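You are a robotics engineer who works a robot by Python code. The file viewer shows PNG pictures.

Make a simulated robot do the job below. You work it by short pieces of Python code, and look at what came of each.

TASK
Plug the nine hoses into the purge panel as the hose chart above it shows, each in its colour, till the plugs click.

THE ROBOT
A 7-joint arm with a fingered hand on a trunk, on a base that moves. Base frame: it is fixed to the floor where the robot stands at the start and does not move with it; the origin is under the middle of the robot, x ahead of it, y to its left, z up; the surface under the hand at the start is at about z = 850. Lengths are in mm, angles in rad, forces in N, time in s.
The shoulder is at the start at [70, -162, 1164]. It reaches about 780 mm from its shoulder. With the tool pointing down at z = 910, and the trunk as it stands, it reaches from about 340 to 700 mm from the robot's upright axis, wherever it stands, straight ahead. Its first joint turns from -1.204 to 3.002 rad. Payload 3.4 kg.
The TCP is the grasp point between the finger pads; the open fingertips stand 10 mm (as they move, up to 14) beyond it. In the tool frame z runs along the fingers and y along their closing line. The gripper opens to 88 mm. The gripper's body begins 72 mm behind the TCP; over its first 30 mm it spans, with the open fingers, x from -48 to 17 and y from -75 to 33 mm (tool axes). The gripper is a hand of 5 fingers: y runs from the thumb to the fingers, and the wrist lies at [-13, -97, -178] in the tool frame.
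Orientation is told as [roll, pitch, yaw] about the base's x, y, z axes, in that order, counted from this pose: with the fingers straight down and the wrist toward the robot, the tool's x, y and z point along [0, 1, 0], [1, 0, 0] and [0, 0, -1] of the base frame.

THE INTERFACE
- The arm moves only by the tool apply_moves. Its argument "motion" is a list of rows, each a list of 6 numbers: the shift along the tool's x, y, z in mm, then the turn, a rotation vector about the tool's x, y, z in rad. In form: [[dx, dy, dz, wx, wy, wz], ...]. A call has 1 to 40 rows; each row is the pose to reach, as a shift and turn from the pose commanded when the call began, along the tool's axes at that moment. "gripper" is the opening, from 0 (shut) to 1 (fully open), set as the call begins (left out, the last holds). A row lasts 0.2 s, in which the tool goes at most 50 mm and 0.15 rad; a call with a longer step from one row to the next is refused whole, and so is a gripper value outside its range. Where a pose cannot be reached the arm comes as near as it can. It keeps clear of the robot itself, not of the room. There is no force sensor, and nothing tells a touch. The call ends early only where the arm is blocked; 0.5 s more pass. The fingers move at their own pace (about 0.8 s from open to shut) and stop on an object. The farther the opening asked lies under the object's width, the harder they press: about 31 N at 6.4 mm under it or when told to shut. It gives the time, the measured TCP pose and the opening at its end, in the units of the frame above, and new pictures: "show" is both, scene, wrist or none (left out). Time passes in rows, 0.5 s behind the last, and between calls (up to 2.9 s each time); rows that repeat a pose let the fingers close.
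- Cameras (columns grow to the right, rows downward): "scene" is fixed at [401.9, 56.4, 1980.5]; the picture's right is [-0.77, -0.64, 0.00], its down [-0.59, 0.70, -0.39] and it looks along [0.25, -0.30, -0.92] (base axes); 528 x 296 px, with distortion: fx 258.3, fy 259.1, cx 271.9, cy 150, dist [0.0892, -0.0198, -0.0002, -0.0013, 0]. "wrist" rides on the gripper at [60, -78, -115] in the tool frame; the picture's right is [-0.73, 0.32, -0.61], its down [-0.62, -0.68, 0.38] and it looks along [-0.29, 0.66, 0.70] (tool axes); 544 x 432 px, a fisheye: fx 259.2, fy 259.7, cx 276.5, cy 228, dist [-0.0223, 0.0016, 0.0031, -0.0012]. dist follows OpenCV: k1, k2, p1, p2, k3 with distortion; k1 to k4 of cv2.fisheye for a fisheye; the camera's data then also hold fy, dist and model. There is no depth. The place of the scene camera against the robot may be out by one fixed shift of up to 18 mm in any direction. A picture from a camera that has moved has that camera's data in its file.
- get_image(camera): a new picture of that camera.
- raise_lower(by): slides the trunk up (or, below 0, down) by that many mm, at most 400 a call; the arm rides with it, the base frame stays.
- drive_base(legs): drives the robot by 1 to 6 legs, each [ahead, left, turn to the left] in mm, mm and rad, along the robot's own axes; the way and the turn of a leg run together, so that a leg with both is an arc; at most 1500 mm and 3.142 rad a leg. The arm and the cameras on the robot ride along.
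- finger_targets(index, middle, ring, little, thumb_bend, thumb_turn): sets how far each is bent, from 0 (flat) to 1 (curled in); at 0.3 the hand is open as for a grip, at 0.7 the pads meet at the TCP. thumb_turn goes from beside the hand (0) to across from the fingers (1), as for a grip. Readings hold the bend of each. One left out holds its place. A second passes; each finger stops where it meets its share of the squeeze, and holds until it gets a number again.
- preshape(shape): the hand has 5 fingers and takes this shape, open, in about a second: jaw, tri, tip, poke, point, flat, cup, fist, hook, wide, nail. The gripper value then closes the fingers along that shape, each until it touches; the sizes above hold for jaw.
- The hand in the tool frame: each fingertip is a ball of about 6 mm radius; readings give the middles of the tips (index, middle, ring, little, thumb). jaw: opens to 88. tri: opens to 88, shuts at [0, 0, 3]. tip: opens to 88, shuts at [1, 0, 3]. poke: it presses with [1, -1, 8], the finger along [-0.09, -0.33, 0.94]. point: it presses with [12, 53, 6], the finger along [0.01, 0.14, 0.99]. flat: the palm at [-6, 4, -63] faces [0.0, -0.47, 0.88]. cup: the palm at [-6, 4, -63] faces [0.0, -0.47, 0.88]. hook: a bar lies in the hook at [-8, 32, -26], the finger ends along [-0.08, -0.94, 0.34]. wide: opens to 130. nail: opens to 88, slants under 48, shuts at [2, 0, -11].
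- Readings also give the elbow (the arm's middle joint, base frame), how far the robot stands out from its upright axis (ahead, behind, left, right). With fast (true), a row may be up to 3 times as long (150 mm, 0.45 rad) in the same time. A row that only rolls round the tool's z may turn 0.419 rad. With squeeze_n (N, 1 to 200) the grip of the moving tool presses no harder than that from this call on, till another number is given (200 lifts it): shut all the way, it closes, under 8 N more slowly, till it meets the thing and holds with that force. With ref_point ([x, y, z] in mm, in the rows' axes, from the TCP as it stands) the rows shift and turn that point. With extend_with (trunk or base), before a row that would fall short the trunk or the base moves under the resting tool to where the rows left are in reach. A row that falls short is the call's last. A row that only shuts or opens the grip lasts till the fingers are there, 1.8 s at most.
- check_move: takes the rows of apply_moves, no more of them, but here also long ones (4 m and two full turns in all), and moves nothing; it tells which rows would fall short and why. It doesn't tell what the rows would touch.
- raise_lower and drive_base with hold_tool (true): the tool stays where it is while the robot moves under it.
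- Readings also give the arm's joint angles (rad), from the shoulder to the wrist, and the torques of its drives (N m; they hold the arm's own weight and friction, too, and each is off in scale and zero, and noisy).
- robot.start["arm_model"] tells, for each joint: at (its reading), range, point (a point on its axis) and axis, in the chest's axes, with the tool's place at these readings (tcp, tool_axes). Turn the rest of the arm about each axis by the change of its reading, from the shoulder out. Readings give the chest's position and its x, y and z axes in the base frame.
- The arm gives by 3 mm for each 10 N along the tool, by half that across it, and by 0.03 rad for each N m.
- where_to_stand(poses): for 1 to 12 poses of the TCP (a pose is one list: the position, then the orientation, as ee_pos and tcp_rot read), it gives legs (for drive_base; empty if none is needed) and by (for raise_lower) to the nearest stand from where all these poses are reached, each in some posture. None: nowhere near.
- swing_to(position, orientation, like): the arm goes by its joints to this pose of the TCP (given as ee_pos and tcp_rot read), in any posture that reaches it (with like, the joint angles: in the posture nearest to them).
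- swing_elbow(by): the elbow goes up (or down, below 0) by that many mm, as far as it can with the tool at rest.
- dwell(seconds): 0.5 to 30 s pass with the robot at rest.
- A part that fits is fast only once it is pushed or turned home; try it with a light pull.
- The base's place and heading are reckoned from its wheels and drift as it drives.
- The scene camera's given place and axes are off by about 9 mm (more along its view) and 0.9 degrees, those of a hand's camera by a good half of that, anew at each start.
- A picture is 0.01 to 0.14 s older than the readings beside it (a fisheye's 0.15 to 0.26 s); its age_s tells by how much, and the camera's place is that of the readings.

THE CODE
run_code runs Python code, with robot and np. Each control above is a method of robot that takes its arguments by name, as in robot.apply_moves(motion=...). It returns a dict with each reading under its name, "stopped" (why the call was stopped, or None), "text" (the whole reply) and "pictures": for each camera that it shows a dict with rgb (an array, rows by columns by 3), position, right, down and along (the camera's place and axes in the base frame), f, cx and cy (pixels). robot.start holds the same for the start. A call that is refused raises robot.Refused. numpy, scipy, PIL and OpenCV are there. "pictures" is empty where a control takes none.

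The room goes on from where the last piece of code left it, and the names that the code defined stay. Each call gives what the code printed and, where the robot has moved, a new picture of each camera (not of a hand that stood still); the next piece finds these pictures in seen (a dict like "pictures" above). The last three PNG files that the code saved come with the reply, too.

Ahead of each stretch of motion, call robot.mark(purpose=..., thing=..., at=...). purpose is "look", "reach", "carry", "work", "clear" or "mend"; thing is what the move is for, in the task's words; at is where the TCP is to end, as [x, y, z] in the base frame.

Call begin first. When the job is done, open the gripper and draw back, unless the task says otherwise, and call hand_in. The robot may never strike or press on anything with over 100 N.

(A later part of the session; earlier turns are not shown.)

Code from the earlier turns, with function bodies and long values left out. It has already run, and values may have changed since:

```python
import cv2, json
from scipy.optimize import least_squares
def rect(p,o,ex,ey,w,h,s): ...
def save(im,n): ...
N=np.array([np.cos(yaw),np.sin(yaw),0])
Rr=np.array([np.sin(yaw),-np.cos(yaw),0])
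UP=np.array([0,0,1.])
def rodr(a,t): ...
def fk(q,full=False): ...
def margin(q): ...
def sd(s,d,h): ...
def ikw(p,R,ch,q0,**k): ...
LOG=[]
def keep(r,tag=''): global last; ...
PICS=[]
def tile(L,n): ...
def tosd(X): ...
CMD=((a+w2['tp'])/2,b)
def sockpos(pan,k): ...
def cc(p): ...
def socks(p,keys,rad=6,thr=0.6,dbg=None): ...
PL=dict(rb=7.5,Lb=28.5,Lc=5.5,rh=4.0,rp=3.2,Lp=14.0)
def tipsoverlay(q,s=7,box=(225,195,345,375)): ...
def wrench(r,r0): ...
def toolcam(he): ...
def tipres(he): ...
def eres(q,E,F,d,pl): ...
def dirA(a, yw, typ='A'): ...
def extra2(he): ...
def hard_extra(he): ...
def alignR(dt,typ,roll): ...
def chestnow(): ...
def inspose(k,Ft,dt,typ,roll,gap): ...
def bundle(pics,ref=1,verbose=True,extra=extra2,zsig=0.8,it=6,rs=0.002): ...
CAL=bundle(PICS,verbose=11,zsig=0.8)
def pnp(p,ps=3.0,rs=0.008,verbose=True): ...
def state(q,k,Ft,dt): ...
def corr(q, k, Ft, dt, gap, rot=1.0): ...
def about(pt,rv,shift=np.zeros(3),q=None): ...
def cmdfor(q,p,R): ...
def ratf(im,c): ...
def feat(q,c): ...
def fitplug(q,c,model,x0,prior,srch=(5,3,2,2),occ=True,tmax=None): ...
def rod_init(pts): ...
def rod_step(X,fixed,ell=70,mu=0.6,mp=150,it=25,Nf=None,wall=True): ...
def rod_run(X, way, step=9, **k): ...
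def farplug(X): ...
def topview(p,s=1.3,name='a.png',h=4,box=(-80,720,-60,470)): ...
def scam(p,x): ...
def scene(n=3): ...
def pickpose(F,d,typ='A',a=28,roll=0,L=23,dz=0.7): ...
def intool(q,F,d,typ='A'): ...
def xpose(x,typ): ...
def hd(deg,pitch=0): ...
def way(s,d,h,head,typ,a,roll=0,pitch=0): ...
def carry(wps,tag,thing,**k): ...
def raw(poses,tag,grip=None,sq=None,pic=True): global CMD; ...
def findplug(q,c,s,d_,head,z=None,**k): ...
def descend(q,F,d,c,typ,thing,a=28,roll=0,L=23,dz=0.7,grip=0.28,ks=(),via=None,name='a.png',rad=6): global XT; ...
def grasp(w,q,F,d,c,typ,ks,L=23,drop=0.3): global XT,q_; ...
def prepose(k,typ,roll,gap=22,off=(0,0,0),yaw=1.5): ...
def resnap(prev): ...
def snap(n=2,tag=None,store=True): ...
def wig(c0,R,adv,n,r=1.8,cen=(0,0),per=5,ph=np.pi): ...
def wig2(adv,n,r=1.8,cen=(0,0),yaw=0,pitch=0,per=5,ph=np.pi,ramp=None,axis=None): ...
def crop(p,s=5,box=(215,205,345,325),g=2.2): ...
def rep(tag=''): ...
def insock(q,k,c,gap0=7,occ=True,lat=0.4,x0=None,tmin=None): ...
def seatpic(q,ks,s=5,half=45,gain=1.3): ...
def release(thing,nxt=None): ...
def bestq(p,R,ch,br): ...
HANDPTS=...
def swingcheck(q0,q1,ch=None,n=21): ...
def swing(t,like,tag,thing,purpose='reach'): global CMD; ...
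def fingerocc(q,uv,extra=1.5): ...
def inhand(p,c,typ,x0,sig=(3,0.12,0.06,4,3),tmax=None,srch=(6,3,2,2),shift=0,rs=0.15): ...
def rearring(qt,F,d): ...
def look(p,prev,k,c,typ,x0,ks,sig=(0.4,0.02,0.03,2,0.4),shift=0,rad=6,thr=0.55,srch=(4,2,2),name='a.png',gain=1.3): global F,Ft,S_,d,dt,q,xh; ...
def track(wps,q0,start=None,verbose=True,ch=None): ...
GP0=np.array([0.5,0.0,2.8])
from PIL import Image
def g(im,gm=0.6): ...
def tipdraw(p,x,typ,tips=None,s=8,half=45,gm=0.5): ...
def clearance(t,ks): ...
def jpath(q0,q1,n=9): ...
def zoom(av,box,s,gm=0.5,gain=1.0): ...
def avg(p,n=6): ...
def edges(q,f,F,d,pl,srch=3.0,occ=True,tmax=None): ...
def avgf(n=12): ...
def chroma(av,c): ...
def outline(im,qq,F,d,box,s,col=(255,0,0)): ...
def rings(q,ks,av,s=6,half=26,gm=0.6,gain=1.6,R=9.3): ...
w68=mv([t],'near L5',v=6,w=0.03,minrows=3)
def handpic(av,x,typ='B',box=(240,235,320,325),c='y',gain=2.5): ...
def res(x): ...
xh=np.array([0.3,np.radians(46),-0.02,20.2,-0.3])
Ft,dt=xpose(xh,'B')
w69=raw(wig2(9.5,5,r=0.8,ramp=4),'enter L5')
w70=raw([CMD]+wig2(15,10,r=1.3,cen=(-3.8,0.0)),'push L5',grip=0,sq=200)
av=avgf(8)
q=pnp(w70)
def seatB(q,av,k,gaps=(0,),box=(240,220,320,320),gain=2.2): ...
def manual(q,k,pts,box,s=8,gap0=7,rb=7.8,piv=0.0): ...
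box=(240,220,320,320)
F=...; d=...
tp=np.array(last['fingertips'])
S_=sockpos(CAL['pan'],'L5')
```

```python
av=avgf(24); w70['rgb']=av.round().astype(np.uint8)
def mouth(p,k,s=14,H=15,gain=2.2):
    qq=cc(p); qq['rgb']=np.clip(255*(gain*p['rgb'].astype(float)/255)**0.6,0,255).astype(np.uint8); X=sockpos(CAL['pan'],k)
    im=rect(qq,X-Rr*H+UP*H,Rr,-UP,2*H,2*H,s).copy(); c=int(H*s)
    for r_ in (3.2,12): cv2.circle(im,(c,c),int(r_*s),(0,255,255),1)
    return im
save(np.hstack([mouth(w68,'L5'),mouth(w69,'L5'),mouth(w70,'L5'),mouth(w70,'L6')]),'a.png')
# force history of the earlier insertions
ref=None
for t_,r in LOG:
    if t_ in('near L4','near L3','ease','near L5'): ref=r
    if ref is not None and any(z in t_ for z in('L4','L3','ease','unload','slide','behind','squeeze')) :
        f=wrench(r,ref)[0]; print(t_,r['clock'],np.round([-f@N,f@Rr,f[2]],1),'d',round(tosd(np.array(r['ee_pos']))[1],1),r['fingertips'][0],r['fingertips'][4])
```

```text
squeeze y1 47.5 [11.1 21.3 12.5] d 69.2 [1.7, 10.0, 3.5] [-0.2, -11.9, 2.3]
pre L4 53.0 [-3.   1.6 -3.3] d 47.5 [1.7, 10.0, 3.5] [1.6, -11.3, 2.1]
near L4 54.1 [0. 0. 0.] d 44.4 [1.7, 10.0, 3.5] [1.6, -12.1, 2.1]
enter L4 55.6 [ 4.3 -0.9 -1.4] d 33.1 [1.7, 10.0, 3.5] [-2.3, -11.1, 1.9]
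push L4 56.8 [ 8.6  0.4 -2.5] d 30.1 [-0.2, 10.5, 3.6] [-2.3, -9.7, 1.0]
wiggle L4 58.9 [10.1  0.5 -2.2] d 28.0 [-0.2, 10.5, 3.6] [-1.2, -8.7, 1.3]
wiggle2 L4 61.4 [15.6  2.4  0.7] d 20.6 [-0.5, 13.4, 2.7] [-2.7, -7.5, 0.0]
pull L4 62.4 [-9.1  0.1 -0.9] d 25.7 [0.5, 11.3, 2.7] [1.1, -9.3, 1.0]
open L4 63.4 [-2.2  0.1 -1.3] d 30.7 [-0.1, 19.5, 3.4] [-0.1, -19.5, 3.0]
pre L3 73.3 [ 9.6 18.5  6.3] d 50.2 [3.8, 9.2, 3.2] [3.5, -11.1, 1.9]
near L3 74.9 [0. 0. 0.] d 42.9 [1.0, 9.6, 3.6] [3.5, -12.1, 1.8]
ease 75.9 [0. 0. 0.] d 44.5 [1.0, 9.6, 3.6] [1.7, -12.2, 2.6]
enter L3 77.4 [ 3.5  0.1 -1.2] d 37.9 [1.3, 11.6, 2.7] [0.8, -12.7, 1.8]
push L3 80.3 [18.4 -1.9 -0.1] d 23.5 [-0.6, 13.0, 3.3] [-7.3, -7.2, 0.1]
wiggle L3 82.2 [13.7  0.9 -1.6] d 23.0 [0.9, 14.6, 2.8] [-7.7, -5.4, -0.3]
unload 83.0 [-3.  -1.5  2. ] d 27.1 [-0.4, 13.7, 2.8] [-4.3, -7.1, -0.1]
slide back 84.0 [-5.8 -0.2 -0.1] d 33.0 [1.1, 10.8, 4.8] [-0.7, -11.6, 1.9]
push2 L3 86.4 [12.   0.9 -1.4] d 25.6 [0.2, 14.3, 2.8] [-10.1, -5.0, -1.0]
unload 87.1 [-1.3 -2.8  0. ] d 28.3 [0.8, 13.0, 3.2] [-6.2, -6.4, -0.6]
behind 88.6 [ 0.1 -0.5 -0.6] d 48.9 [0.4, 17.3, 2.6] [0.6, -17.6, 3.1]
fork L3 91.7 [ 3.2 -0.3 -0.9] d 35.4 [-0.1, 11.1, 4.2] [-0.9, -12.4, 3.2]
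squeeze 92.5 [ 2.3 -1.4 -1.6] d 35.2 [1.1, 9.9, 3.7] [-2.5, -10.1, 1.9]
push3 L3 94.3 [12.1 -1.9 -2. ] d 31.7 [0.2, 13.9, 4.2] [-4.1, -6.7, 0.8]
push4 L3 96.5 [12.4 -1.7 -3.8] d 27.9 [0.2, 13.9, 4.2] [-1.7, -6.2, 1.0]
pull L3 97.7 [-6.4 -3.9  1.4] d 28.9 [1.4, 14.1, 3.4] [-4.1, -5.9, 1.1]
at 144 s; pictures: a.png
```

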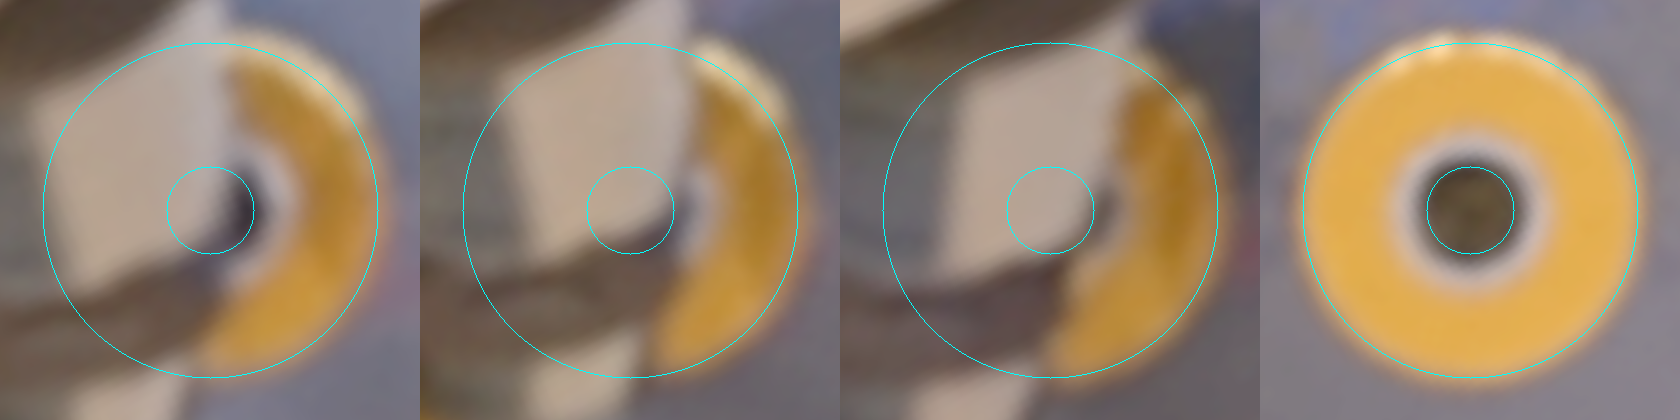

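```python
robot.mark(purpose='mend',thing='yellow plug in TRAIL IN: set the pinch anew',at=[float(v) for v in CMD[0]-N*19])
c0,R0=CMD[0].copy(),CMD[1].copy()
raw([(c0-N*4.5,R0),(c0-N*8.5,R0)],'unload',pic=False); rep()
c0=CMD[0].copy()
w71=raw([(c0,R0),(c0,R0),(c0-N*4-Rr*1,R0),(c0-N*9-Rr*2.5,R0),(c0-N*11-Rr*3,R0)],'loosen',grip=0.27); rep(); FREE=last
av=avgf(10); w71['rgb']=av.round().astype(np.uint8); w71['tips']=last['fingertips']
w71['dp']=w69['dp'].copy(); socks(w71,['L6','L0','L1','U0','U1','U2'],rad=8); q=pnp(w71)
def tipsrel(q,k):
    tp=np.array(last['fingertips']); S_=sockpos(CAL['pan'],k); o=[]
    for X in (tp[0],tp[4],GP0):
        X=q['tp']+q['tR']@X-S_; o.append(np.round([X@Rr,-X@N,X[2]],1))
    print('index',o[0],'thumb',o[1],'centre',o[2]); return o
tipsrel(q,'L5')
save(seatB(q,av,'L5',gaps=(9.5,),box=(240,225,320,325)),'a.png')
```

```text
unload rows 2 stopped None err s,d,h [0.1 1.5 1.8] None gap 14.1 t 144.8
     idx [0.4, 15.1, 2.7] thumb [6.9, -3.5, -0.2] F push,right,up [ 0.9 -0.8 -0.4]
loosen rows 5 stopped None err s,d,h [ 0.2 -1.7 -0.1] [1.7 0.5 0.1] gap 24.1 t 146.8
     idx [-0.4, 18.1, 3.9] thumb [0.1, -18.1, 1.7] F push,right,up [-0.8 -1.   0.2]
L6 0.95 [ 2.4 -0.8]; L0 0.65 [ 0.5 -0. ]; L1 0.72 [0.5 0. ]; U0 0.65 [-0.  -0.7]; U1 0.75 [ 0.4 -0.5]; U2 0.81 [ 0.4 -0.4]; 
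pnp 6 rms 0.12 [-0.7 -5.3 -2.5] [ -0.1   1.3 -10. ] sg [0.81 0.21 0.35]
index [-16.8  31.4  -1.2] thumb [19.  32.1  5. ] centre [ 1.2 32.2  1.4]
at 147 s; pictures: scene, wrist, a.png
```

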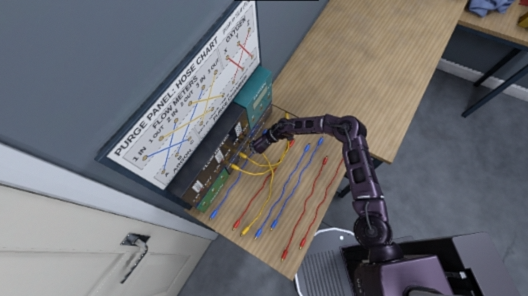

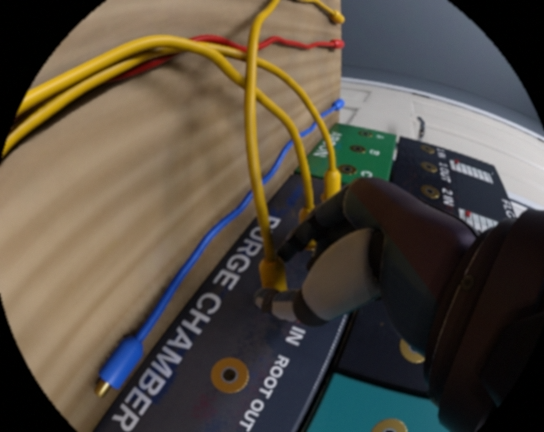

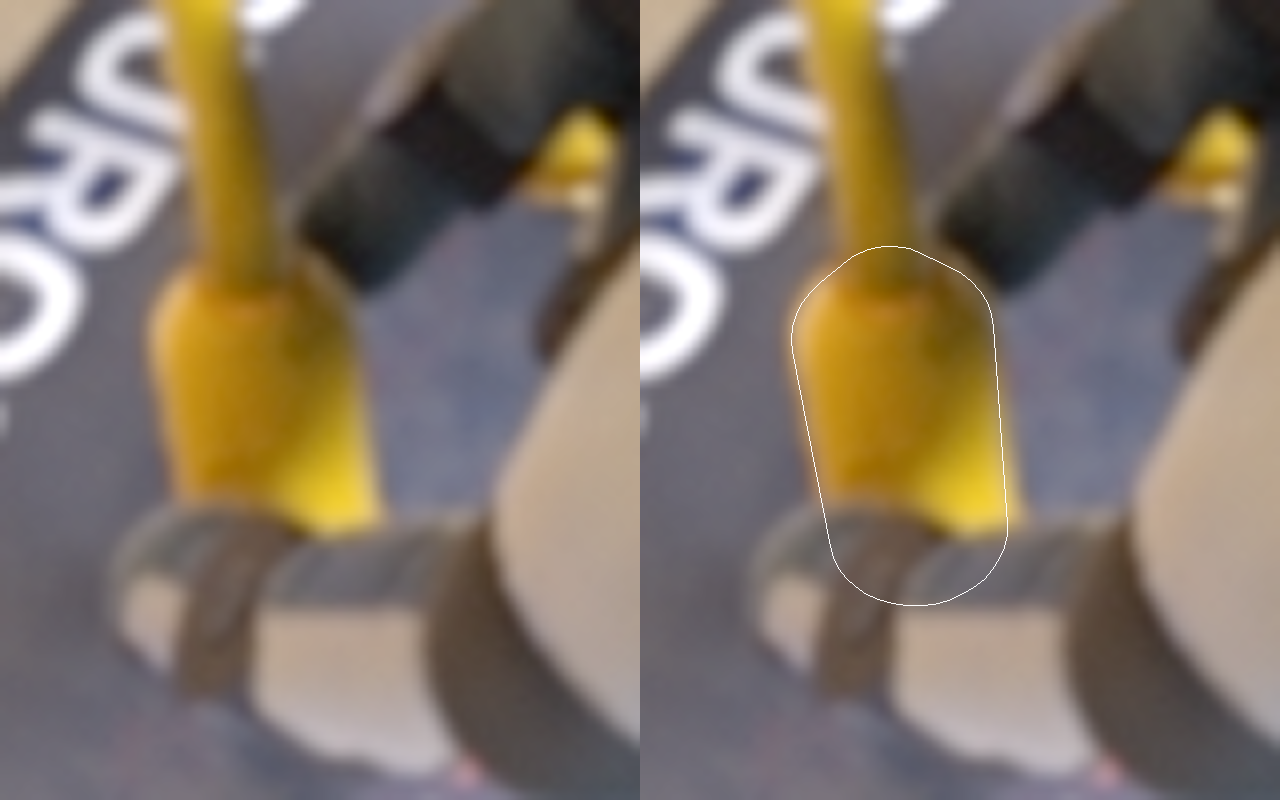

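```python
q['tips']=np.array(last['fingertips']); q['typ']='B'; q['rgb']=np.clip(av*1.6,0,255).astype(np.uint8); DARK=0
x,im=insock(q,'L5','y',gap0=9); save(im,'a.png')
d_=N+Rr*x[1]+UP*x[2]; d_/=np.linalg.norm(d_); F_=sockpos(CAL['pan'],'L5')+Rr*x[3]+UP*x[4]-d_*x[0]; xq=intool(q,F_,d_,'B')
```

```text
L5 gap 6.5 deg right,up [5.  4.2] lat [-0.2  0.5  8.1] 67 0.18
in tool y 4.6 tilt 42.1 yaw -7.6 len 25.9 drop 2.7
at 147 s; pictures: a.png
```

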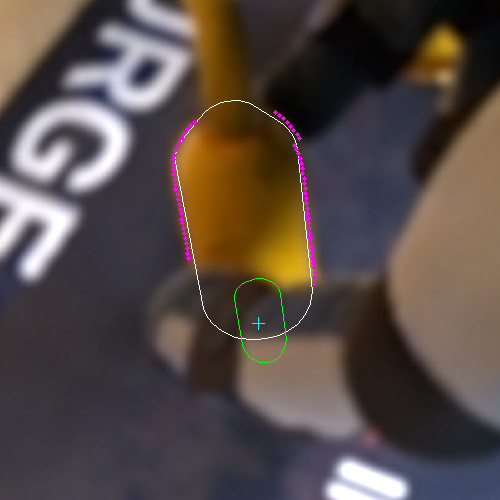

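```python
c0,R0=CMD[0].copy(),CMD[1].copy(); t=c0-UP*2.7-Rr*1.8
w72=raw([(t,R0),(t,R0),(t,R0)],'pinch L5',grip=0,sq=6); rep()
def upd(w,prev,ks,n=8,rad=7,thr=0.55):
    global q,av
    av=avgf(n); w['rgb']=av.round().astype(np.uint8); w['tips']=last['fingertips']
    if prev is not None: w['dp']=prev['dp'].copy()
    socks(w,ks,rad=rad,thr=thr); q=pnp(w); q['tips']=np.array(last['fingertips']); return q
KS=['L6','L0','L1','U0','U1','U2']
upd(w72,w71,KS); tipsrel(q,'L5')
ym=(last['fingertips'][4][1]+last['fingertips'][0][1])/2
wb=dict(w72); wb['rgb']=np.clip(av*1.5,0,255).astype(np.uint8)
xh,Ft,dt,E,e,sg,qt=inhand(wb,'y','B',[ym,np.radians(45),-0.04,24.5,-0.5],sig=(0.5,0.05,0.05,2,2),srch=(3,2,2))
save(handpic(av,xh),'a.png')
```

```text
pinch L5 rows 3 stopped None err s,d,h [ 0.8 -0.2  0.4] [ 3.2  0.7 -1. ] gap 11.3 t 148.7
     idx [1.1, 10.3, 3.6] thumb [0.6, -13.0, 1.3] F push,right,up [-4.3  1.1 -2.5]
L6 0.93 [-1.7  1.4]; L0 0.63 [0.4 0.3]; L1 0.62 [-0.   0.6]; U0 0 None; U1 0.72 [0.1 0.5]; U2 0.78 [0.5 0.7]; 
pnp 5 rms 0.13 [-0.2 -3.8 -2.5] [-1.8  0.8 -7. ] sg [1.01 0.23 0.41]
index [-10.8  32.2  -4.4] thumb [12.  32.6  0.8] centre [-0.7 31.9 -2. ]
inhand y -1.3 tilt 44.9 yaw -1.0 len 23.7 drop -0.8 rb 7.70 39 0.13 [0.5 1.5 2.6 0.7 0.2]
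at 149 s; pictures: scene, wrist, a.png
```

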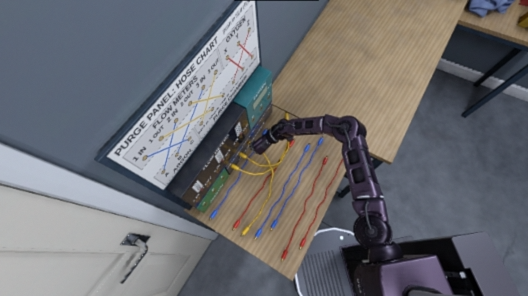

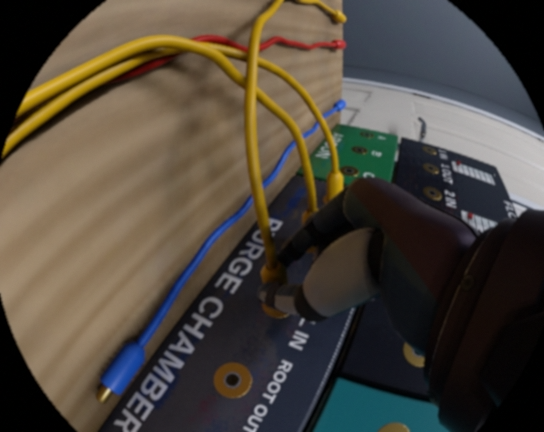

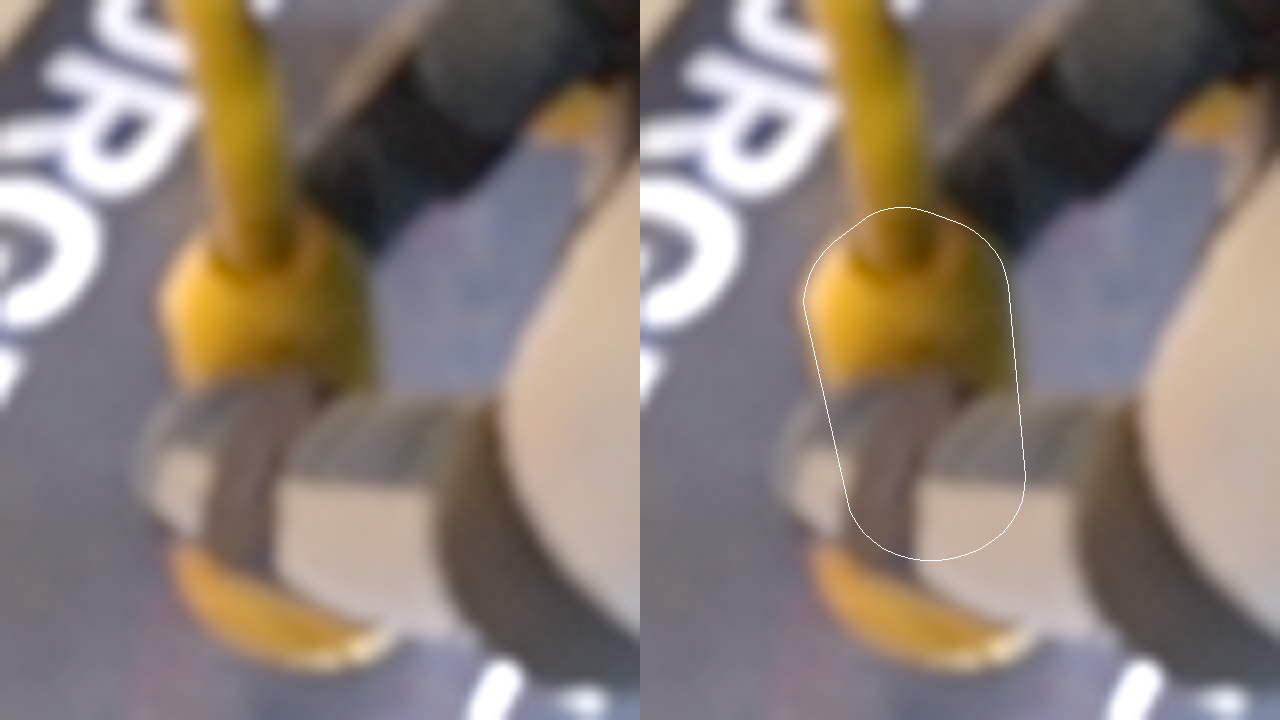

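```python
robot.mark(purpose='work',thing='push yellow plug home in TRAIL IN',at=[float(v) for v in CMD[0]+N*9])
c0,R0=CMD[0].copy(),CMD[1].copy()
raw([(c0+N*0.5*i+UP*0.2*i,R0) for i in range(1,6)],'squeeze L5',grip=0,sq=200,pic=False); rep(); print(last['bend'])
PRE=(CMD[0].copy(),CMD[1].copy())
w73=raw(wig2(12,7,r=1.0,cen=(-3.0,0.0),ramp=6),'push L5'); rep()
upd(w73,w72,KS); tipsrel(q,'L5')
save(seatB(q,av,'L5',gaps=(0,),box=(240,225,320,325)),'a.png')
```

```text
squeeze L5 rows 5 stopped None err s,d,h [ 1.1  1.  -0.8] None gap 8.7 t 149.9
     idx [1.1, 10.3, 3.6] thumb [1.4, -10.2, 1.7] F push,right,up [ 2.2  1.2 -1.1]
[0.66, 1.0, 1.0, 1.0, 0.64, 1.0]
push L5 rows 7 stopped None err s,d,h [-0.4  7.5 -0.2] [-0.5  7.2 -0.2] gap 11.1 t 151.6
     idx [-0.1, 13.8, 2.9] thumb [5.1, -7.1, -0.9] F push,right,up [14.6  1.3 -2.2]
L6 0.96 [ 2.1 -2.7]; L0 0 None; L1 0.77 [-0.7  0.4]; U0 0.55 [-1.2  0.4]; U1 0.75 [-0.9  0.5]; U2 0.76 [-1.1  0.4]; 
pnp 5 rms 0.14 [-1.2 -6.3 -2.2] [ 1.3 -2.9 -5.6] sg [0.82 0.24 0.34]
index [-12.3  25.8  -1.3] thumb [ 8.8 31.2  0.6] centre [ 1.4 25.7  0.2]
at 152 s; pictures: scene, wrist, a.png
```

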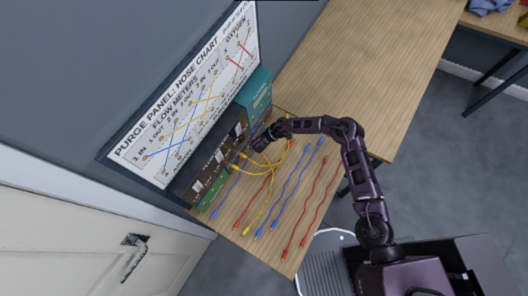

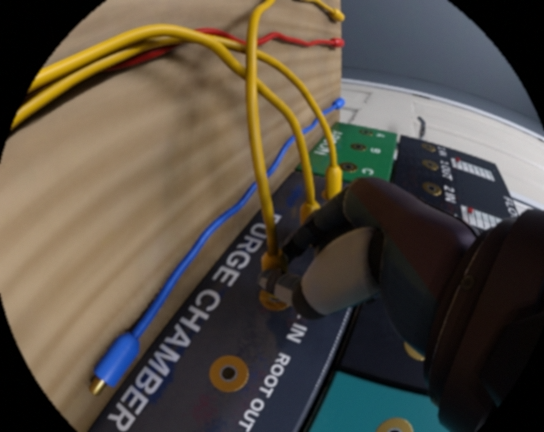

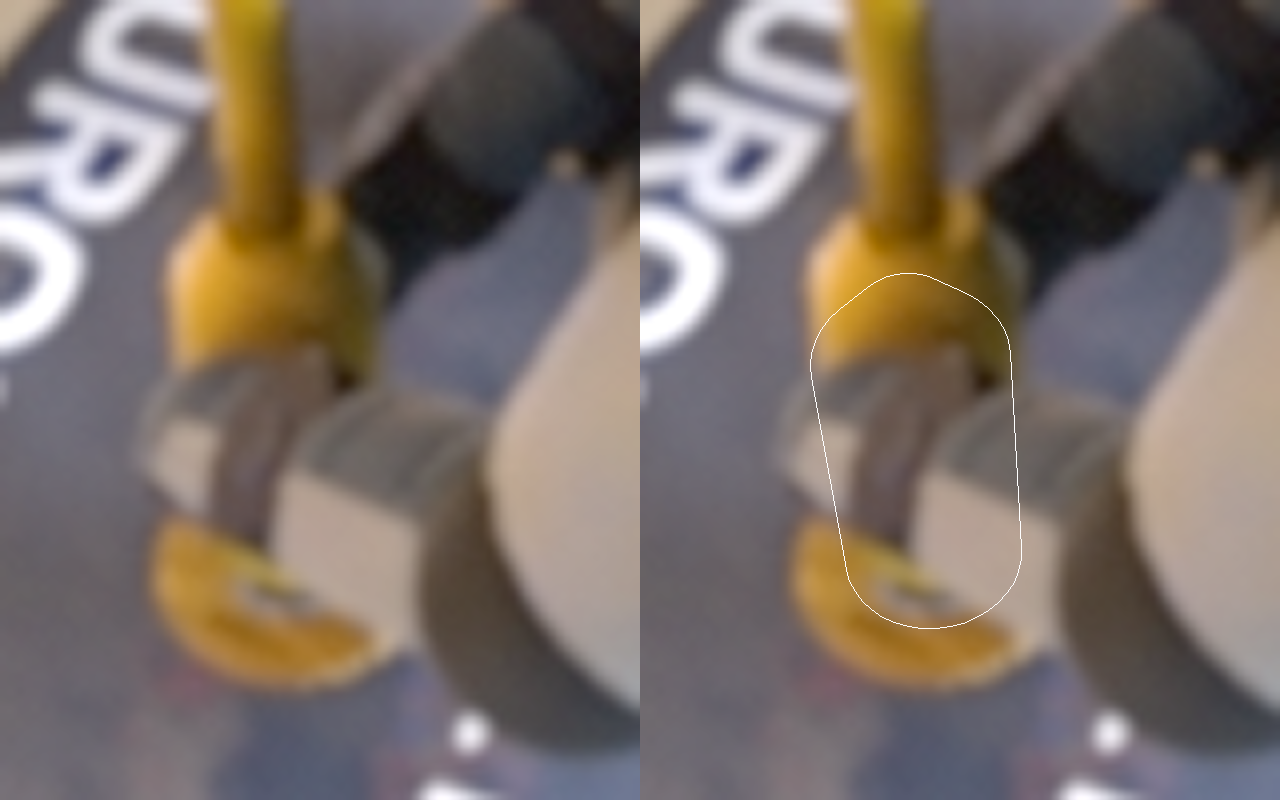

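```python
w74=raw(wig2(2,7,r=1.4,cen=(-3.8,0.0),ramp=4),'push2 L5'); rep()
upd(w74,w73,KS); tipsrel(q,'L5')
save(seatB(q,av,'L5',gaps=(0,),box=(240,225,320,325)),'a.png')
```

```text
push2 L5 rows 7 stopped None err s,d,h [-0.5  4.4  0.4] [ 0.4  5.2 -0.8] gap 11.8 t 153.4
     idx [1.0, 13.7, 3.0] thumb [0.7, -7.0, -0.3] F push,right,up [10.9 -0.5 -0.5]
L6 0.95 [-0.6  1.2]; L0 0 None; L1 0.71 [ 0.3 -0.1]; U0 0.55 [ 0.4 -0.5]; U1 0.73 [ 0.6 -0.4]; U2 0.83 [ 0.7 -0.1]; 
pnp 4 rms 0.09 [-0.5 -5.2 -2.6] [ 0.2  0.1 -5.3] sg [1.1  0.34 0.45]
index [-8.6 21.3 -2.3] thumb [11.6 22.5  3.1] centre [ 4.9 20.5  0.1]
at 154 s; pictures: scene, wrist, a.png
```

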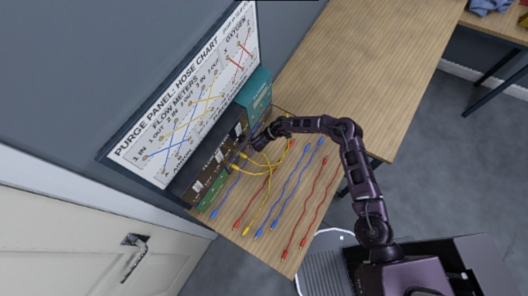

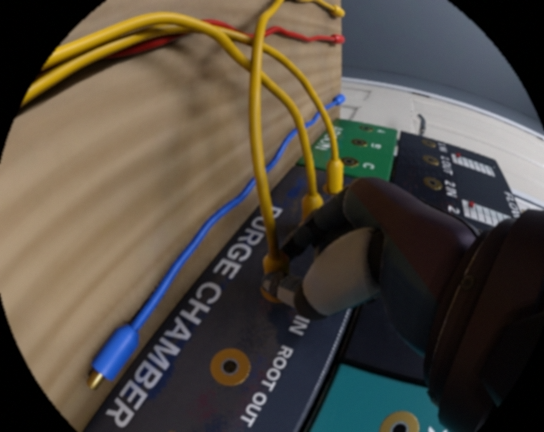

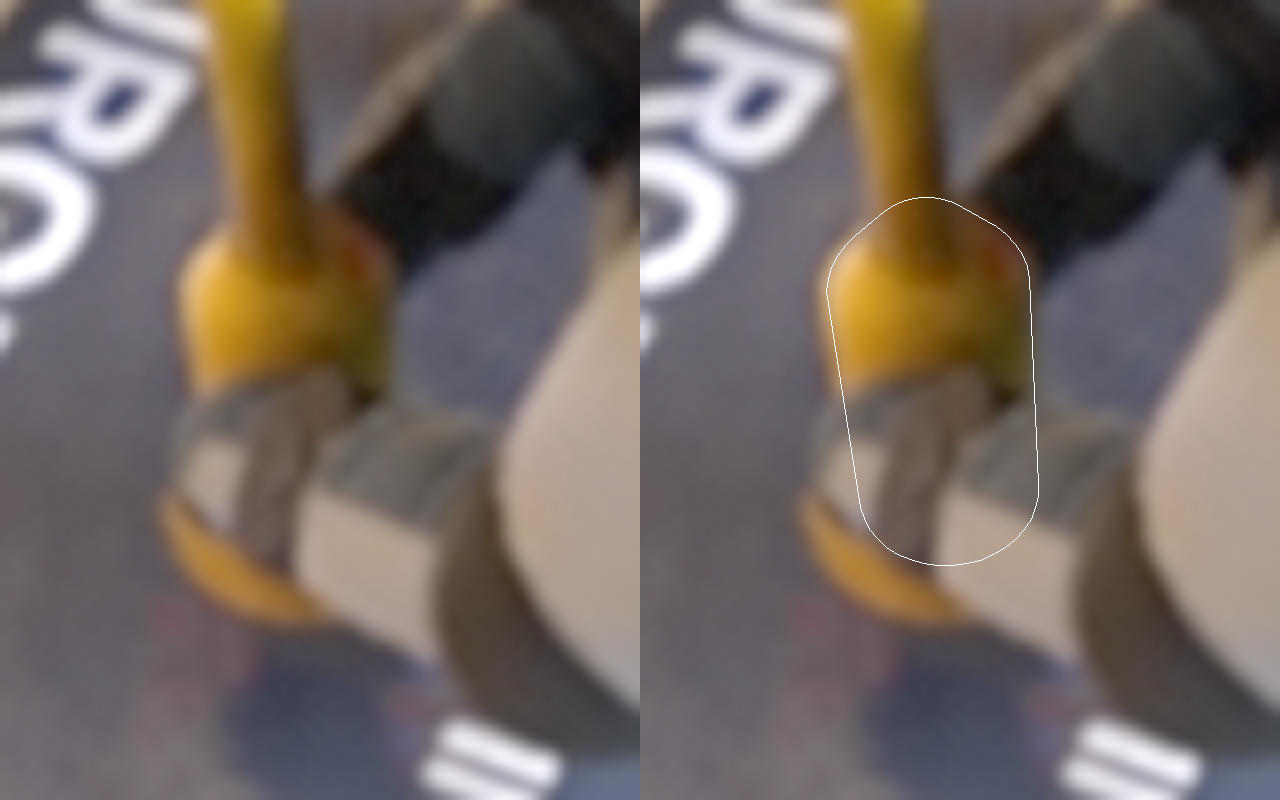

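```python
c0,R0=CMD[0].copy(),CMD[1].copy(); yv=R0[:,1]-N*(R0[:,1]@N); yv/=np.linalg.norm(yv)
w75=raw([(c0+N*2,R0),(c0+N*3,R0),(c0-N*2+yv*1,R0),(c0-N*7+yv*2,R0),(c0-N*11+yv*2.5,R0)],'pull L5'); rep()
upd(w75,w74,KS); tipsrel(q,'L5')
save(seatB(q,av,'L5',gaps=(0,),box=(240,225,320,325)),'a.png')
```

```text
pull L5 rows 5 stopped None err s,d,h [ 1.6 -3.  -0.7] [ 1.9 -1.7 -1.9] gap 11.7 t 155.0
     idx [1.0, 13.7, 3.0] thumb [-3.1, -7.4, 1.3] F push,right,up [-7.1  3.9 -2.5]
L6 0.94 [-0.4 -1.4]; L0 0.7 [ 0.1 -0.9]; L1 0.73 [ 0.4 -0.6]; U0 0.62 [ 0.1 -0.8]; U1 0.72 [ 0.3 -0.8]; U2 0.78 [ 0.1 -0.8]; 
pnp 6 rms 0.11 [ 0.1 -5.6 -2.1] [-1.8 -0.3 -7.5] sg [0.8  0.25 0.32]
index [-8.8 24.6 -3.2] thumb [11.4 22.3  3.7] centre [ 4.6 24.  -0.9]
at 155 s; pictures: scene, wrist, a.png
```

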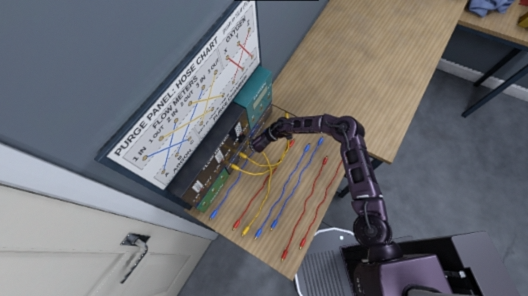

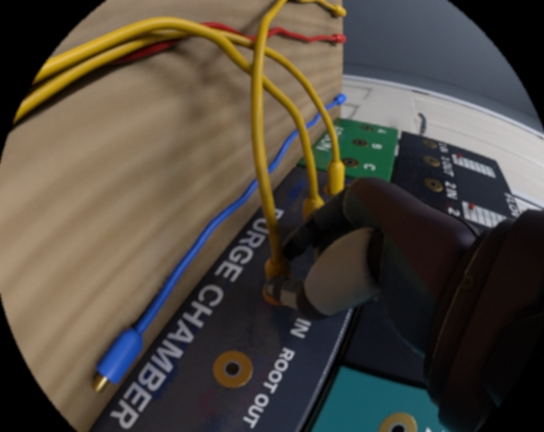

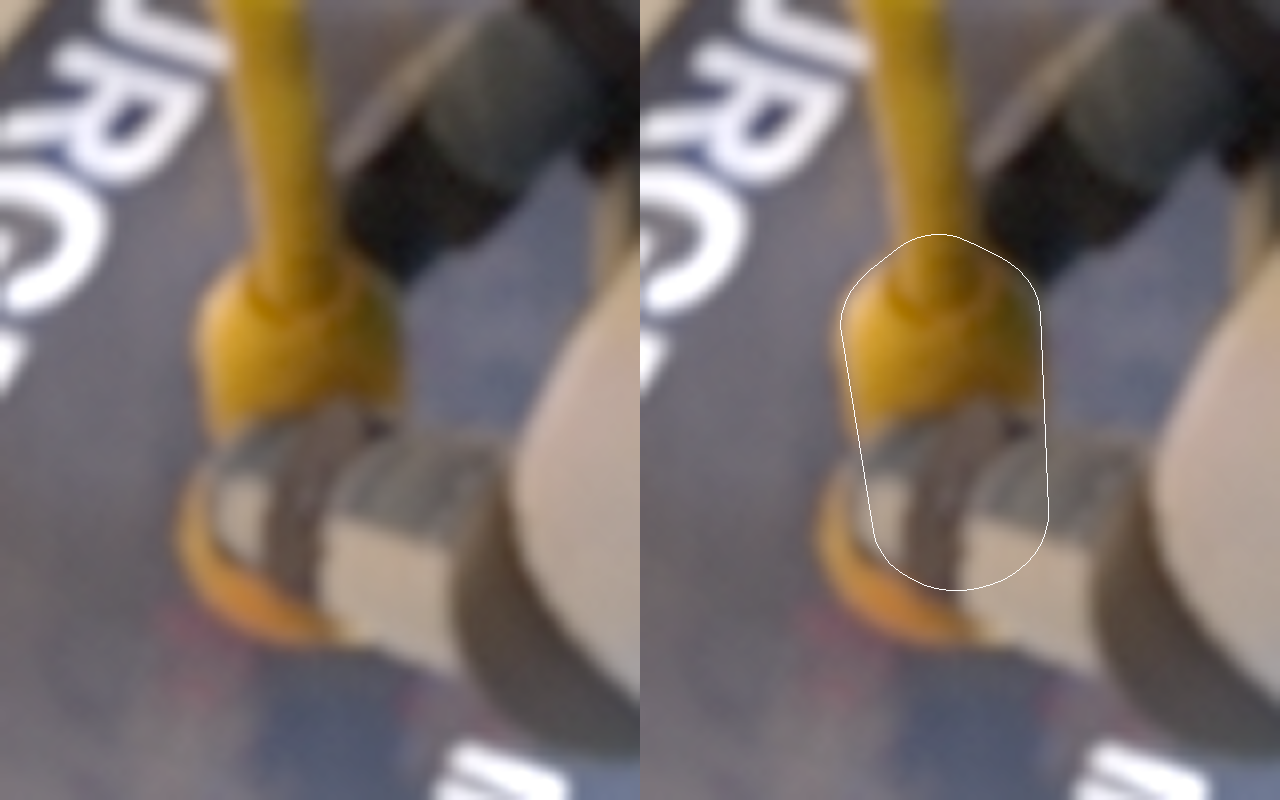

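```python
sc=scene(); tv=topview(sc,2.0,box=(-80,620,-20,300)); save(tv,'a.png')
ch=chestnow(); c0,R0=CMD[0].copy(),CMD[1].copy()
ret=(c0-R0[:,2]*45-N*10+UP*15,R0); Q=track([ret],last['joint angles'])
tp_=way(527,119,42,-75,'B',46,0)
qq=np.array([0.7,1.9,-1.75,1.8,0.0,-0.8,1.4])
for _ in range(6): qq,e,er=ikw(tp_[0],tp_[1],ch,qq,wreg=0.03,wlim=0.03)
print(qq.round(2),e); dt=xpose([0,0.8,0,20,0],'B')[1]; jpath(Q[-1],qq); swingcheck(Q[-1],qq)
```

```text
end [ 0.98  1.93 -1.6   1.6  -0.22  0.39  0.56] margin 0.63 max step 0.1 J6 0.39 0.44 err 0.0
[ 0.75  1.89 -1.84  1.61 -0.1  -0.63  1.53] 4.93487441574791e-08
[316.  69. 110.] head 2 pitch -1 minh 103.0
[340.  68.  93.] head -8 pitch -3 minh 87.0
[365.  69.  79.] head -18 pitch -5 minh 72.0
[391.  73.  66.] head -29 pitch -6 minh 60.0
[418.  79.  56.] head -39 pitch -6 minh 50.0
[445.  87.  49.] head -49 pitch -5 minh 43.0
[472.  96.  44.] head -58 pitch -4 minh 39.0
[499. 107.  43.] head -67 pitch -2 minh 38.0
[525. 119.  44.] head -75 pitch 0 minh 41.0
tcp path [[316, 69, 110], [355, 68, 84], [397, 74, 64], [440, 85, 50], [483, 100, 43], [525, 119, 44]] min d 35 min h 38
at 155 s; pictures: a.png
```

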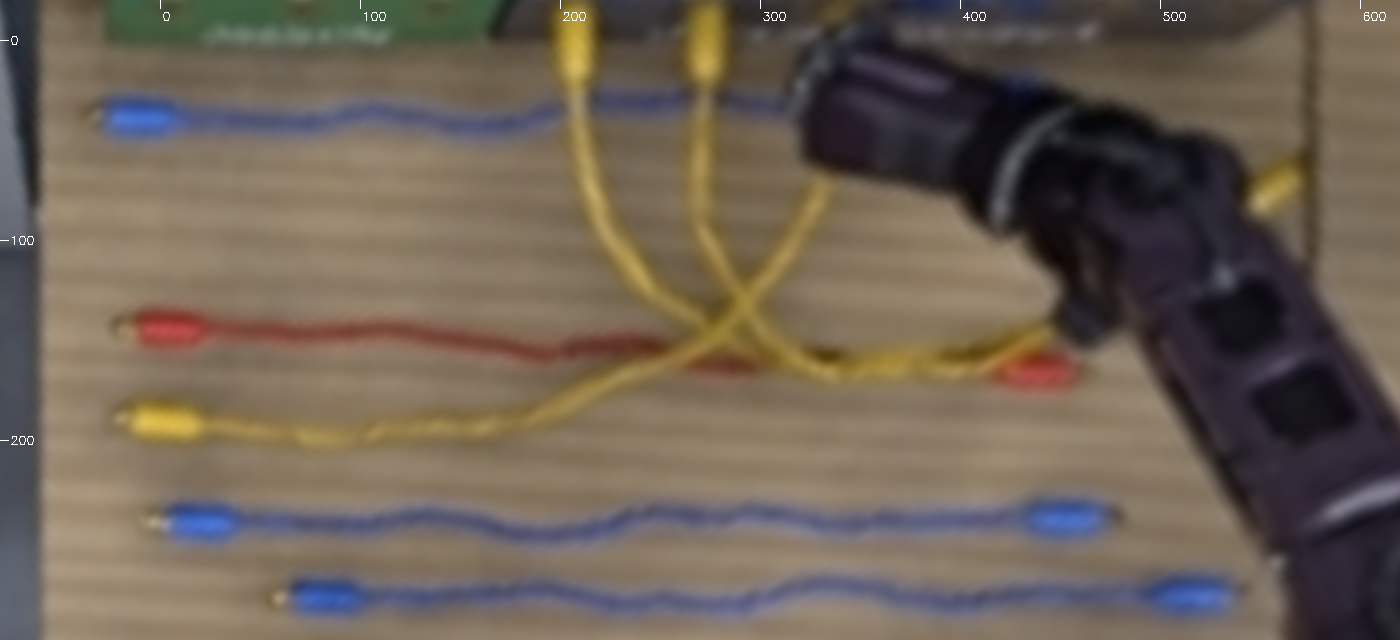

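```python
rng=np.random.default_rng(0)
RNG=np.array(robot.start['arm_model']['range'])
def allq(t,n=40,ch=None,minm=0.25):
    ch=ch or chestnow(); out=[]
    for i in range(n):
        q0=RNG[:,0]+(RNG[:,1]-RNG[:,0])*rng.uniform(0.12,0.88,7)
        for _ in range(2): q0,e,er=ikw(t[0],t[1],ch,q0,wreg=0.01,wlim=0.03)
        if e<0.5 and er<0.005 and margin(q0)>minm and all(np.abs(q0-o).max()>0.35 for o in out): out.append(q0)
    return sorted(out,key=lambda a:a[0])
def elbow(qq,ch=None):
    ch=ch or chestnow(); return tosd(ch[1]@fk(qq,True)[2][3]+ch[0]).round()
FtA,dtA=xpose([0.8,np.radians(27),0.02,23,0],'A')
for name,t in (('pick',way(8,191,40,88,'A',28)),('U3 r0',inspose('U3',FtA,dtA,'A',0,10)),('U3 r20',inspose('U3',FtA,dtA,'A',20,10)),('U3 r40',inspose('U3',FtA,dtA,'A',40,10))):
    print(name,'wrist',tosd(t[0]+t[1]@np.array([-13,-97,-178])).round())
    for a in allq(t): print('   ',a.round(2),round(margin(a),2),elbow(a))
```

```text
pick wrist [101. 291. 193.]
    [ 0.16  1.23 -0.59  2.22  0.31 -1.1   1.95] 0.29 [358. 327. 236.]
    [ 0.6   1.34 -1.12  2.22  0.28 -1.05  2.15] 0.29 [350. 305. 276.]
    [ 0.92  1.36 -1.49  2.22  0.26 -1.02  2.25] 0.29 [343. 296. 294.]
    [ 1.39  1.34 -2.02  2.22  0.22 -0.99  2.39] 0.29 [331. 283. 319.]
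U3 r0 wrist [ 98. 129. 319.]
    [ 1.93 -0.08  2.14  1.67  0.49  0.36 -1.5 ] 0.33 [-23. 325. 445.]
    [ 2.06  0.02  2.31  1.67 -0.16  0.33 -0.97] 0.25 [  6. 317. 477.]
U3 r20 wrist [156. 129. 342.]
    [-0.49  2.18 -0.11  1.71 -1.64  0.97 -0.19] 0.39 [293. 299. 489.]
    [ 1.68 -0.07  1.72  1.71 -1.54 -0.92  0.83] 0.33 [-28. 311. 380.]
    [ 1.71 -0.07  1.75  1.71  1.58  0.88 -2.31] 0.33 [-27. 311. 388.]
    [ 2.01  0.04  2.08  1.71  1.23  0.52 -2.22] 0.44 [ 11. 309. 466.]
U3 r40 wrist [220. 129. 344.]
    [-0.34  2.21 -0.4   1.69  1.89 -0.54  2.69] 0.31 [307. 317. 505.]
    [-0.11  1.9  -0.26  1.69 -1.6   0.91 -0.36] 0.5 [368. 324. 437.]
    [ 1.93  0.14  1.93  1.69 -1.51 -0.95  0.68] 0.46 [ 35. 286. 446.]
    [ 2.1   0.22  2.1   1.69  1.46  0.74 -2.46] 0.47 [ 67. 289. 485.]
at 155 s; pictures: none, as the robot has not moved
```

```python
def jpath(q0,q1,dt,n=9,ch=None):
    ch=ch or chestnow(); q0=np.array(q0); q1=np.array(q1)
    for u in np.linspace(0,1,n):
        p,R=fk(q0+(q1-q0)*u)[:2]; p=ch[1]@p+ch[0]; R=ch[1]@R; d_=R@dt; P=tosd(p+HANDPTS@R.T)
        print('  ',tosd(p).round(), 'head',round(np.degrees(np.arctan2(d_@-Rr,d_@N))),'pitch',round(np.degrees(np.arcsin(d_[2]))),'yaxis up',round(np.degrees(np.arcsin(R[2,1]))),'minh',P[:,2].min().round(),'mind',P[:,1].min().round())
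ch=chestnow()
def solve(t,seed,ch=None):
    qq=np.array(seed,float); ch=ch or chestnow()
    for _ in range(6): qq,e,er=ikw(t[0],t[1],ch,qq,wreg=0.03,wlim=0.03)
    return qq,e
qa,_=solve(way(30,230,110,80,'A',28),[0.5,1.5,-1.0,2.2,0.28,-1.05,2.1]); qb,_=solve(inspose('U3',FtA,dtA,'A',25,30),[-0.3,2.1,-0.2,1.7,-1.6,0.95,-0.25]); print(qa.round(2),qb.round(2))
jpath(qa,qb,dtA)
for t_,r in LOG:
    if t_ in('near L3','near L4','down y1'): print(t_,r['joint angles'])
for ds,dd,dh,turn in ((-200,0,60,0),(-260,0,80,0),(-260,30,100,0),(-200,30,100,-0.3)):
    c2=(ch[0]+Rr*ds-N*dd+UP*dh, rodr(UP,turn)@ch[1]); print('stand',ds,dd,dh,turn)
    for name,t in (('y3L',way(8,191,8,88,'A',28)),('b3L',way(85,279,8,90,'A',28)),('b1L',way(-7,36,8,90,'A',28)),('U3',inspose('U3',FtA,dtA,'A',15,10)),('L2',inspose('L2',FtA,dtA,'A',10,10)),('L0',inspose('L0',FtA,dtA,'A',15,10))):
        m,qq=bestq(t[0],t[1],c2,2); print('   ',name,round(m,2),None if qq is None else qq.round(2))
```

```text
[ 0.64  1.44 -1.01  2.51  0.41 -1.36  2.26] [-0.34  2.12 -0.19  1.81 -1.68  0.96 -0.16]
   [ 31. 227. 111.] head 79 pitch 1 yaxis up 0 minh 106.0 mind 188.0
   [ 24. 183. 138.] head 97 pitch -4 yaxis up 19 minh 127.0 mind 139.0
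   [ 24. 153. 164.] head 113 pitch -23 yaxis up 34 minh 149.0 mind 110.0
   [ 27. 137. 180.] head 124 pitch -51 yaxis up 29 minh 167.0 mind 114.0
   [ 35. 130. 181.] head 144 pitch -82 yaxis up 5 minh 166.0 mind 119.0
   [ 54. 124. 169.] head -46 pitch -65 yaxis up -27 minh 150.0 mind 108.0
   [ 89. 112. 153.] head -33 pitch -34 yaxis up -55 minh 128.0 mind 97.0
   [139.  89. 147.] head -18 pitch -11 yaxis up -54 minh 127.0 mind 70.0
   [194.  55. 166.] head 0 pitch 0 yaxis up -25 minh 153.0 mind 37.0
down y1 [1.316, 1.326, -1.936, 1.682, -2.719, 0.483, -1.044]
near L4 [0.108, 1.527, -0.457, 1.672, -2.196, 1.26, -0.339]
near L3 [1.335, 1.412, -1.689, 1.679, -2.175, 1.326, -0.204]
stand -200 0 60 0
    y3L 0.5 [-0.65  0.55  0.6   1.9   0.85 -0.75  0.59]
    b3L 0.5 [ 0.53  1.72 -2.07  1.96  1.92  0.81  0.36]
    b1L 1.06 [-0.09  1.2  -0.3   1.24  1.45 -0.31  0.54]
    U3 0.46 [ 0.41  1.82 -0.99  1.5   1.2  -0.94  2.54]
    L2 0.25 [ 0.11  1.44 -0.61  1.45  0.78 -1.16  2.74]
    L0 0.08 [ 0.91  1.28 -1.34  1.51  0.82 -1.32  2.92]
stand -260 0 80 0
    y3L 0.63 [ 0.64  1.62 -1.94  1.72  1.99  0.56  0.44]
    b3L 0.47 [ 0.35  1.64 -2.07  1.72  1.74  0.94  0.65]
    b1L 0.89 [ 0.32  1.35 -1.14  1.03  0.21  0.23  2.11]
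    U3 0.57 [-0.01  1.88 -0.93  1.32  1.47 -0.59  2.43]
    L2 0.39 [-0.33  1.38 -0.16  1.3   0.77 -1.02  2.59]
    L0 0.18 [ 0.35  1.31 -0.76  1.46  0.75 -1.24  2.79]
stand -260 30 100 0
    y3L 0.71 [ 0.58  1.53 -1.86  1.55  1.9   0.51  0.57]
    b3L 0.5 [ 0.4   1.58 -2.07  1.58  1.72  0.88  0.74]
    b1L 0.61 [ 0.5   1.16 -1.24  0.64 -0.02  0.41  2.29]
    U3 0.72 [-0.14  1.71 -0.64  1.1   1.44 -0.7   2.27]
    L2 0.49 [ 0.27  1.33 -0.77  1.05  0.84 -0.92  2.51]
    L0 0.27 [ 0.58  1.23 -0.99  1.23  0.77 -1.14  2.71]
stand -200 30 100 -0.3
    y3L 0.89 [-0.04  1.   -0.43  1.62  0.62 -0.44  1.14]
    b3L 0.5 [-0.65  1.17 -0.12  1.78  0.23 -0.18  1.57]
    b1L 0.61 [ 0.83  0.76 -1.19  0.64  2.03 -0.37 -0.12]
    U3 0.41 [ 1.62  1.16 -2.09  1.18  1.15 -1.01  2.46]
    L2 0.37 [ 1.15  0.92 -1.7   0.99  0.87 -1.05  2.64]
    L0 0.27 [ 0.9  -0.13  1.03  0.99 -1.12 -1.03  1.59]
at 155 s; pictures: none, as the robot has not moved
```

```python
print(tosd(np.array([0,0,0.])).round(), robot.start['pictures'].keys() if 'pictures' in robot.start else robot.start.keys())
s0=robot.start['pictures']['scene']
def floorview(p):
    im=rect(p,sd(-900,-200,-850),Rr,-N,1700,1400,0.45).copy()
    for a in range(-800,800,200): cv2.putText(im,str(a),(int((a+900)*0.45),15),0,0.4,(255,255,0))
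    for a in range(0,1200,200): cv2.putText(im,str(a),(2,int((a+200)*0.45)),0,0.4,(255,255,0))
    cv2.circle(im,(int((-205+900)*0.45),int((737+200)*0.45)),int(261*0.45),(255,0,0),1)
    return im
save(np.hstack([floorview(s0),floorview(scene())]),'a.png')
Image.fromarray(s0['rgb']).resize((1056,592),Image.LANCZOS).save('b.png')
L=[p for p in PICS if p.get('rgb') is not None]
print(len(L),[ (i,p.get('tag')) for i,p in enumerate(L)][:12])
save(tile([L[i]['rgb'] for i in (0,1,2,3)],2),'c.png')
```

```text
[ -33.  754. -849.] dict_keys(['scene', 'wrist'])
79 [(0, 'start'), (1, 'tip'), (2, 'drive'), (3, 'ap1'), (4, 'ap2'), (5, 'down'), (6, 'down2'), (7, 'down3'), (8, 'close'), (9, 'lift'), (10, 'pre L5'), (11, 'near L5')]
at 155 s; pictures: a.png, b.png, c.png
```

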